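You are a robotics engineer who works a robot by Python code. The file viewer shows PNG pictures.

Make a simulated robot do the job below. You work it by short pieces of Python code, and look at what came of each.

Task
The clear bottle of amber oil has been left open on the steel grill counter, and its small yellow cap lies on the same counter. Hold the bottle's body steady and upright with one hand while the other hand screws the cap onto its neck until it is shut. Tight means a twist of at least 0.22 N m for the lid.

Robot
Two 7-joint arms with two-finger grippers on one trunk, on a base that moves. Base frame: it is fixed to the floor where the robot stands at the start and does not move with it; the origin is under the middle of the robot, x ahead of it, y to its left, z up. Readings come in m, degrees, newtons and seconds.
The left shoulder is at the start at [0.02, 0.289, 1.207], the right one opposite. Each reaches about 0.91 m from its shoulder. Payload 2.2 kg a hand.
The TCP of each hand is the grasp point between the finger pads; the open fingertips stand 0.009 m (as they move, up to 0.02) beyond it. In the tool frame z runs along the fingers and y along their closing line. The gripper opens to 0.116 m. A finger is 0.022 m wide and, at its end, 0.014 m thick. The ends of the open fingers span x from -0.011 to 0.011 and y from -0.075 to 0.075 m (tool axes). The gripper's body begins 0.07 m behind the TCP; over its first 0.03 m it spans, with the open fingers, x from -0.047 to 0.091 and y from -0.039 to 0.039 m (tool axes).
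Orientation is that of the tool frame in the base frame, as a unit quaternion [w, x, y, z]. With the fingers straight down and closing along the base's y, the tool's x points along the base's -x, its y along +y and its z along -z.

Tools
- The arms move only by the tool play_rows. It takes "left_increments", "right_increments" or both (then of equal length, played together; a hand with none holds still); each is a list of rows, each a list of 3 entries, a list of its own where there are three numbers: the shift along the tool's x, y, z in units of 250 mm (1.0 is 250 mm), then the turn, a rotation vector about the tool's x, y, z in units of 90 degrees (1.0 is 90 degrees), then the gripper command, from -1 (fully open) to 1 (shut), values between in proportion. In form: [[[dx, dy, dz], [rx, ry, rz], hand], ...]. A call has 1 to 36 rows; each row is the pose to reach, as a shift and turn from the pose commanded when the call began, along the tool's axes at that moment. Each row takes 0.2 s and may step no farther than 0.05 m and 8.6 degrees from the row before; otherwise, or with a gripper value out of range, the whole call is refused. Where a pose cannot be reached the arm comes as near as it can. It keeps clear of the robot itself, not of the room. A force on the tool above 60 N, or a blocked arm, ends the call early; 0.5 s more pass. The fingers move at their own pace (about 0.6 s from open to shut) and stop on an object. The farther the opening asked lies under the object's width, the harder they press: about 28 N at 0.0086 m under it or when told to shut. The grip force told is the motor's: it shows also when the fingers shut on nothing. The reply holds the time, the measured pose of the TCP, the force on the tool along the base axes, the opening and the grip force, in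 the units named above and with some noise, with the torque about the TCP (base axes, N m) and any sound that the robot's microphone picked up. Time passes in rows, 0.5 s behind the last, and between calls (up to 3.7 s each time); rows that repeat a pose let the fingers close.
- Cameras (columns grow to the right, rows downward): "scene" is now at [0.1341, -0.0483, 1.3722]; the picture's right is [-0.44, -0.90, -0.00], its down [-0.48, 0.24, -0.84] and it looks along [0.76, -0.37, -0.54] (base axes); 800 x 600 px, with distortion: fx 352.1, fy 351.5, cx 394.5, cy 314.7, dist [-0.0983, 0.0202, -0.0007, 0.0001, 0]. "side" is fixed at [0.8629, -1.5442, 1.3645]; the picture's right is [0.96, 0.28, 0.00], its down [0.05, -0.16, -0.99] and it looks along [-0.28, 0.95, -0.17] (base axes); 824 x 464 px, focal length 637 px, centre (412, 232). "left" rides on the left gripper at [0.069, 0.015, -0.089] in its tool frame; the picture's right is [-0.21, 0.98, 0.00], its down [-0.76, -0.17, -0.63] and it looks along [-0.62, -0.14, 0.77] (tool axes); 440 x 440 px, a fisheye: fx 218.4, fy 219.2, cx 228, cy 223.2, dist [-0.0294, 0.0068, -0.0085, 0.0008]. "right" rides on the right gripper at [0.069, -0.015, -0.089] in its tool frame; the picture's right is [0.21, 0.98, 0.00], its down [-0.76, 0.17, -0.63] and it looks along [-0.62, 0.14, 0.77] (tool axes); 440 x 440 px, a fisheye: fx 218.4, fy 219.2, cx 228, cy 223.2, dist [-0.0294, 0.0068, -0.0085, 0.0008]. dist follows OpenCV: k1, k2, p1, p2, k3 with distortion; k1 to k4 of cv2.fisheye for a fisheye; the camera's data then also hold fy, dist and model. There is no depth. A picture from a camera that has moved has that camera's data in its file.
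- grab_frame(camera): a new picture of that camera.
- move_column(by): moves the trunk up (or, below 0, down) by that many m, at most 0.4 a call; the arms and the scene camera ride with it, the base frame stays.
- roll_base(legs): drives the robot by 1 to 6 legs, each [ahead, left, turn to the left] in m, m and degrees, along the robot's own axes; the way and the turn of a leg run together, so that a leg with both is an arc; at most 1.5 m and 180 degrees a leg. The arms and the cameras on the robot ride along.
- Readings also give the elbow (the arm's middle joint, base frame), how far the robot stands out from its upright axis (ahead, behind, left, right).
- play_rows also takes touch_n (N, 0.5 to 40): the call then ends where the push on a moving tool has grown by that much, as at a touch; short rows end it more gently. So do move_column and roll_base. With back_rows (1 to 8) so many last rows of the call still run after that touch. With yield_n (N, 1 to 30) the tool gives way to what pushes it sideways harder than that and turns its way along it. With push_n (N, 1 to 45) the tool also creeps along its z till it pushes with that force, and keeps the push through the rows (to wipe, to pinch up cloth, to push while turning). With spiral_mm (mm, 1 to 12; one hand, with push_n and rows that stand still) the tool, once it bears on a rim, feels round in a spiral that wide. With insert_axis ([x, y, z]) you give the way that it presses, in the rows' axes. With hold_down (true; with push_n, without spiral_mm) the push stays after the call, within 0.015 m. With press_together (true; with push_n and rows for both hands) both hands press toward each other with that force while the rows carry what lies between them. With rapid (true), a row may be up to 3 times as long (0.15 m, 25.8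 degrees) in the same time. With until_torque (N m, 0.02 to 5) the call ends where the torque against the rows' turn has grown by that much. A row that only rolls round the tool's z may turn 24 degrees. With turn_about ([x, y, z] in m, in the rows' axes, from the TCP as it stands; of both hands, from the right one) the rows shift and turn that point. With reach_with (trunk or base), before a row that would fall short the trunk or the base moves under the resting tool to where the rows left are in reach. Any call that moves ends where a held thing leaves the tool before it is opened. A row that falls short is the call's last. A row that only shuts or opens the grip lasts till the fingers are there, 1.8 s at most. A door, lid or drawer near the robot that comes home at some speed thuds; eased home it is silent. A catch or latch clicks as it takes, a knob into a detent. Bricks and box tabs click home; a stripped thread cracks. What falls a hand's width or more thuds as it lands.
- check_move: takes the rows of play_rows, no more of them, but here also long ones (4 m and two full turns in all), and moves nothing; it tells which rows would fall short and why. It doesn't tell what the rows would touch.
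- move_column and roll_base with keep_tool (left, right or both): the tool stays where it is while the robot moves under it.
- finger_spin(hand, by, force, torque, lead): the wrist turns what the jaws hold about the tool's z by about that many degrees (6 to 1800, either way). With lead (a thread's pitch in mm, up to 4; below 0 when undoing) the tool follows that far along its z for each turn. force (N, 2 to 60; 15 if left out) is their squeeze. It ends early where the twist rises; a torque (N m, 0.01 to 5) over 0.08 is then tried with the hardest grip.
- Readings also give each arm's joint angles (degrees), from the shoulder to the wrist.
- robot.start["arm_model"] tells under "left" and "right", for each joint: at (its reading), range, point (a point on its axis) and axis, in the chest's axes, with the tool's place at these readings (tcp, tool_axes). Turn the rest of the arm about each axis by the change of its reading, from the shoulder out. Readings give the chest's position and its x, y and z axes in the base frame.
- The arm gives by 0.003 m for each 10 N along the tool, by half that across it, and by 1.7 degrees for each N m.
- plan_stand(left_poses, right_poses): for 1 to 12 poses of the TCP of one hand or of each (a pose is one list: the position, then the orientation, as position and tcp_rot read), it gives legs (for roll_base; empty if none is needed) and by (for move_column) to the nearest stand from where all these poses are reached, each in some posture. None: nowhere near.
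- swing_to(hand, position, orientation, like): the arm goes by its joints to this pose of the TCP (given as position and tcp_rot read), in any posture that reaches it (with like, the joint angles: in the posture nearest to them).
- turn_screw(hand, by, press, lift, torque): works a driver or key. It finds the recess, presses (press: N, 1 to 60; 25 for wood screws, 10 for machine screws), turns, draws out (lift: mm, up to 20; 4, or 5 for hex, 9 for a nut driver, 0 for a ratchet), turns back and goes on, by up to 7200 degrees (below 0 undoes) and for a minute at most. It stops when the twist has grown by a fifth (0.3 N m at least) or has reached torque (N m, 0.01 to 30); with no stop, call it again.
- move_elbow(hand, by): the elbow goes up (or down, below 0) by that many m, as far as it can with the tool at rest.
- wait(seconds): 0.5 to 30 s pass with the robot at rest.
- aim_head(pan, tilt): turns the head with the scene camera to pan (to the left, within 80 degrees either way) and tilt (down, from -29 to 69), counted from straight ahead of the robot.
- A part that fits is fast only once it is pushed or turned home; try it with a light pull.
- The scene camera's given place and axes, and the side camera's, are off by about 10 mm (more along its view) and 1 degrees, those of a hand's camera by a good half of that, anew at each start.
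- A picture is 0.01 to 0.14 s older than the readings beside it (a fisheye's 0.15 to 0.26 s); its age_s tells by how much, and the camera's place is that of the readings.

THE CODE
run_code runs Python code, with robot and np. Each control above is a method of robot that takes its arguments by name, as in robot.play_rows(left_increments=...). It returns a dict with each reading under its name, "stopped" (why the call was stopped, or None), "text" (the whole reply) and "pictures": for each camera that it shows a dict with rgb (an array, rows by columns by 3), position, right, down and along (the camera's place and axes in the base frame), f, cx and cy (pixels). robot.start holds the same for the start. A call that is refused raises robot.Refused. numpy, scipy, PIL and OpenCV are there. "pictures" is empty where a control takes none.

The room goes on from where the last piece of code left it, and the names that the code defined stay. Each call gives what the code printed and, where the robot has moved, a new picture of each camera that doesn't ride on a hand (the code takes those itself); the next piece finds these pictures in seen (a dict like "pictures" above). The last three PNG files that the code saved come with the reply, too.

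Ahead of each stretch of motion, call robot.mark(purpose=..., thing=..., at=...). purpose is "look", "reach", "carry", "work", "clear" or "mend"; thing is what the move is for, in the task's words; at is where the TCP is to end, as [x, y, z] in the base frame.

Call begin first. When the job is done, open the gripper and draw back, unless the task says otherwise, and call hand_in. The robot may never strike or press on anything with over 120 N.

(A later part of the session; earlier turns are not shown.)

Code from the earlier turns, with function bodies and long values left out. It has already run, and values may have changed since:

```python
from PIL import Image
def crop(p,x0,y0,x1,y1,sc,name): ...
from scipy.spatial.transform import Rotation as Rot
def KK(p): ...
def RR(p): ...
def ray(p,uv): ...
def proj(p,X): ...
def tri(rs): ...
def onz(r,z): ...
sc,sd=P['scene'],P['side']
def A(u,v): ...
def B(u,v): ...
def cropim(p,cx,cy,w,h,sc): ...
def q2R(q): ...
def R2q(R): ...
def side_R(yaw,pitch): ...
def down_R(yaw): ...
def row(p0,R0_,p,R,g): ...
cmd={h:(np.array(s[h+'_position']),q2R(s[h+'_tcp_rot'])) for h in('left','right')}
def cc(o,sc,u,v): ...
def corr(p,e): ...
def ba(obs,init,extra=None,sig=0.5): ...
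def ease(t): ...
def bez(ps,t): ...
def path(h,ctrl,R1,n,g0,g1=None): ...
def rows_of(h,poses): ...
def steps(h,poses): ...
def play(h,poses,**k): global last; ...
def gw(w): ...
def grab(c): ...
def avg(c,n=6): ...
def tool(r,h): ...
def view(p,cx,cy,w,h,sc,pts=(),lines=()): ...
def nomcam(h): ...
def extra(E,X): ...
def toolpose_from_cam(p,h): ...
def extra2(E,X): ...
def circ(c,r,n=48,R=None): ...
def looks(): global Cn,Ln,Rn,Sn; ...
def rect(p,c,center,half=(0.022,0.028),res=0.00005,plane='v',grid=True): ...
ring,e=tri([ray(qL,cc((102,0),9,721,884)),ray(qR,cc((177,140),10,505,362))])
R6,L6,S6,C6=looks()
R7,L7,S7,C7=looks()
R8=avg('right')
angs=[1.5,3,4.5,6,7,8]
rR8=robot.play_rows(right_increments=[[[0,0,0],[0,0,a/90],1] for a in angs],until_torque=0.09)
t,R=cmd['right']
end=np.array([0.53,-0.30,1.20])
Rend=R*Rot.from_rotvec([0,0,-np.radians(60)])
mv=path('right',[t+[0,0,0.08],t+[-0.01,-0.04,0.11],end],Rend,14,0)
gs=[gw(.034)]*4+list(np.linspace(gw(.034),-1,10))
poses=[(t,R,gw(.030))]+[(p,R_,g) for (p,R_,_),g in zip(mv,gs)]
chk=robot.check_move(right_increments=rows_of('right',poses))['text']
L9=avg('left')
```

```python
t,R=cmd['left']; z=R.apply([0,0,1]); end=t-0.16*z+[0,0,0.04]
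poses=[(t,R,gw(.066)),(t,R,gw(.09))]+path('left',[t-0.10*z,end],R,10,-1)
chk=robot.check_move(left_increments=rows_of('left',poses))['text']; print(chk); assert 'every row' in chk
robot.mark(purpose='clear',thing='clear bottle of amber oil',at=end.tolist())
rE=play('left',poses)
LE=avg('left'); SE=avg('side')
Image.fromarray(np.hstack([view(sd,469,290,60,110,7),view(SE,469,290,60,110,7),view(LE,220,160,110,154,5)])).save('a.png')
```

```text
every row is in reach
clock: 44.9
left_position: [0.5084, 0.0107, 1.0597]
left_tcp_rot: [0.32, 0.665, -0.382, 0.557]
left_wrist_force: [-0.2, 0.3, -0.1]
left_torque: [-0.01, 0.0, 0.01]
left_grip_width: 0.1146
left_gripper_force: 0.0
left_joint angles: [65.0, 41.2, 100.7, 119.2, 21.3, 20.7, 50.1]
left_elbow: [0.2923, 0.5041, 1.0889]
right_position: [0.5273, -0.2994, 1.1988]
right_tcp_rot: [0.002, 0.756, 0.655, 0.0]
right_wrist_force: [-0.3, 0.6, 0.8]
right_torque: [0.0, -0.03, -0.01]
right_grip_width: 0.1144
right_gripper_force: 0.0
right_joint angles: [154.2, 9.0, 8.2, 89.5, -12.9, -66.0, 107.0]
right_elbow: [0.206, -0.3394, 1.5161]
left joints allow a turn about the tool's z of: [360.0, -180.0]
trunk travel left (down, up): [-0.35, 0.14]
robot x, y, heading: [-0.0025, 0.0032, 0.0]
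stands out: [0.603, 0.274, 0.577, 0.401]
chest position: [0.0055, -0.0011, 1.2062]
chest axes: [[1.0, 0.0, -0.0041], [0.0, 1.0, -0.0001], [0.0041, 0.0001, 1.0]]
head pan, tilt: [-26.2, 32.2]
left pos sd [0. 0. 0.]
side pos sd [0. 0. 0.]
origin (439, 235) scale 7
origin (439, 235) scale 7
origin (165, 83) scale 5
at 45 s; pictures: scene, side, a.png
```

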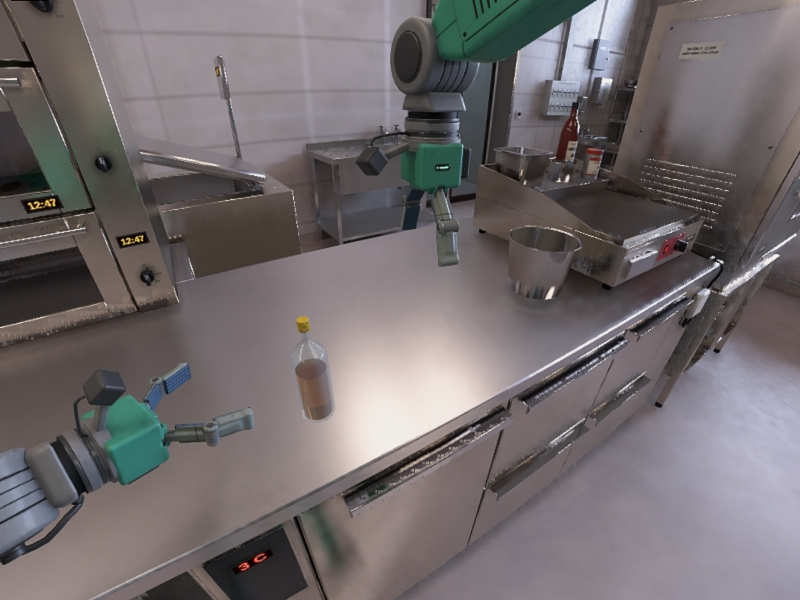

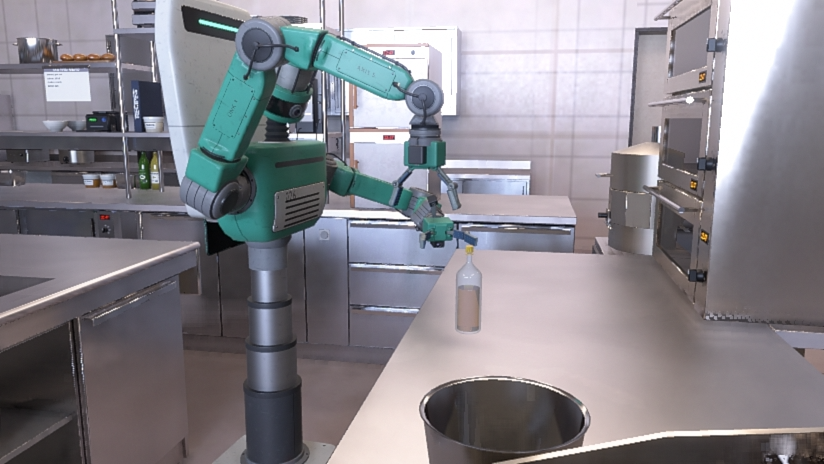

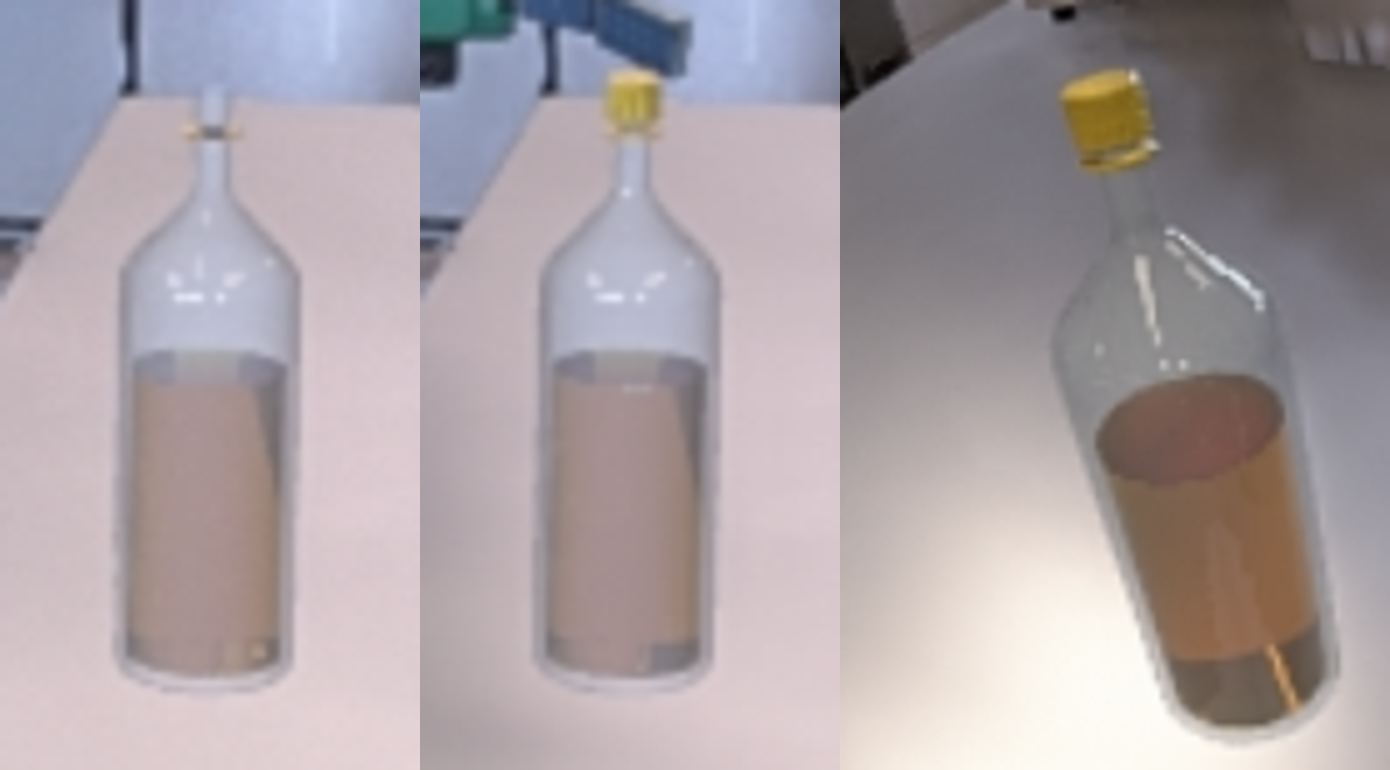

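Request:
hand_in()

```text
Handed in.
```

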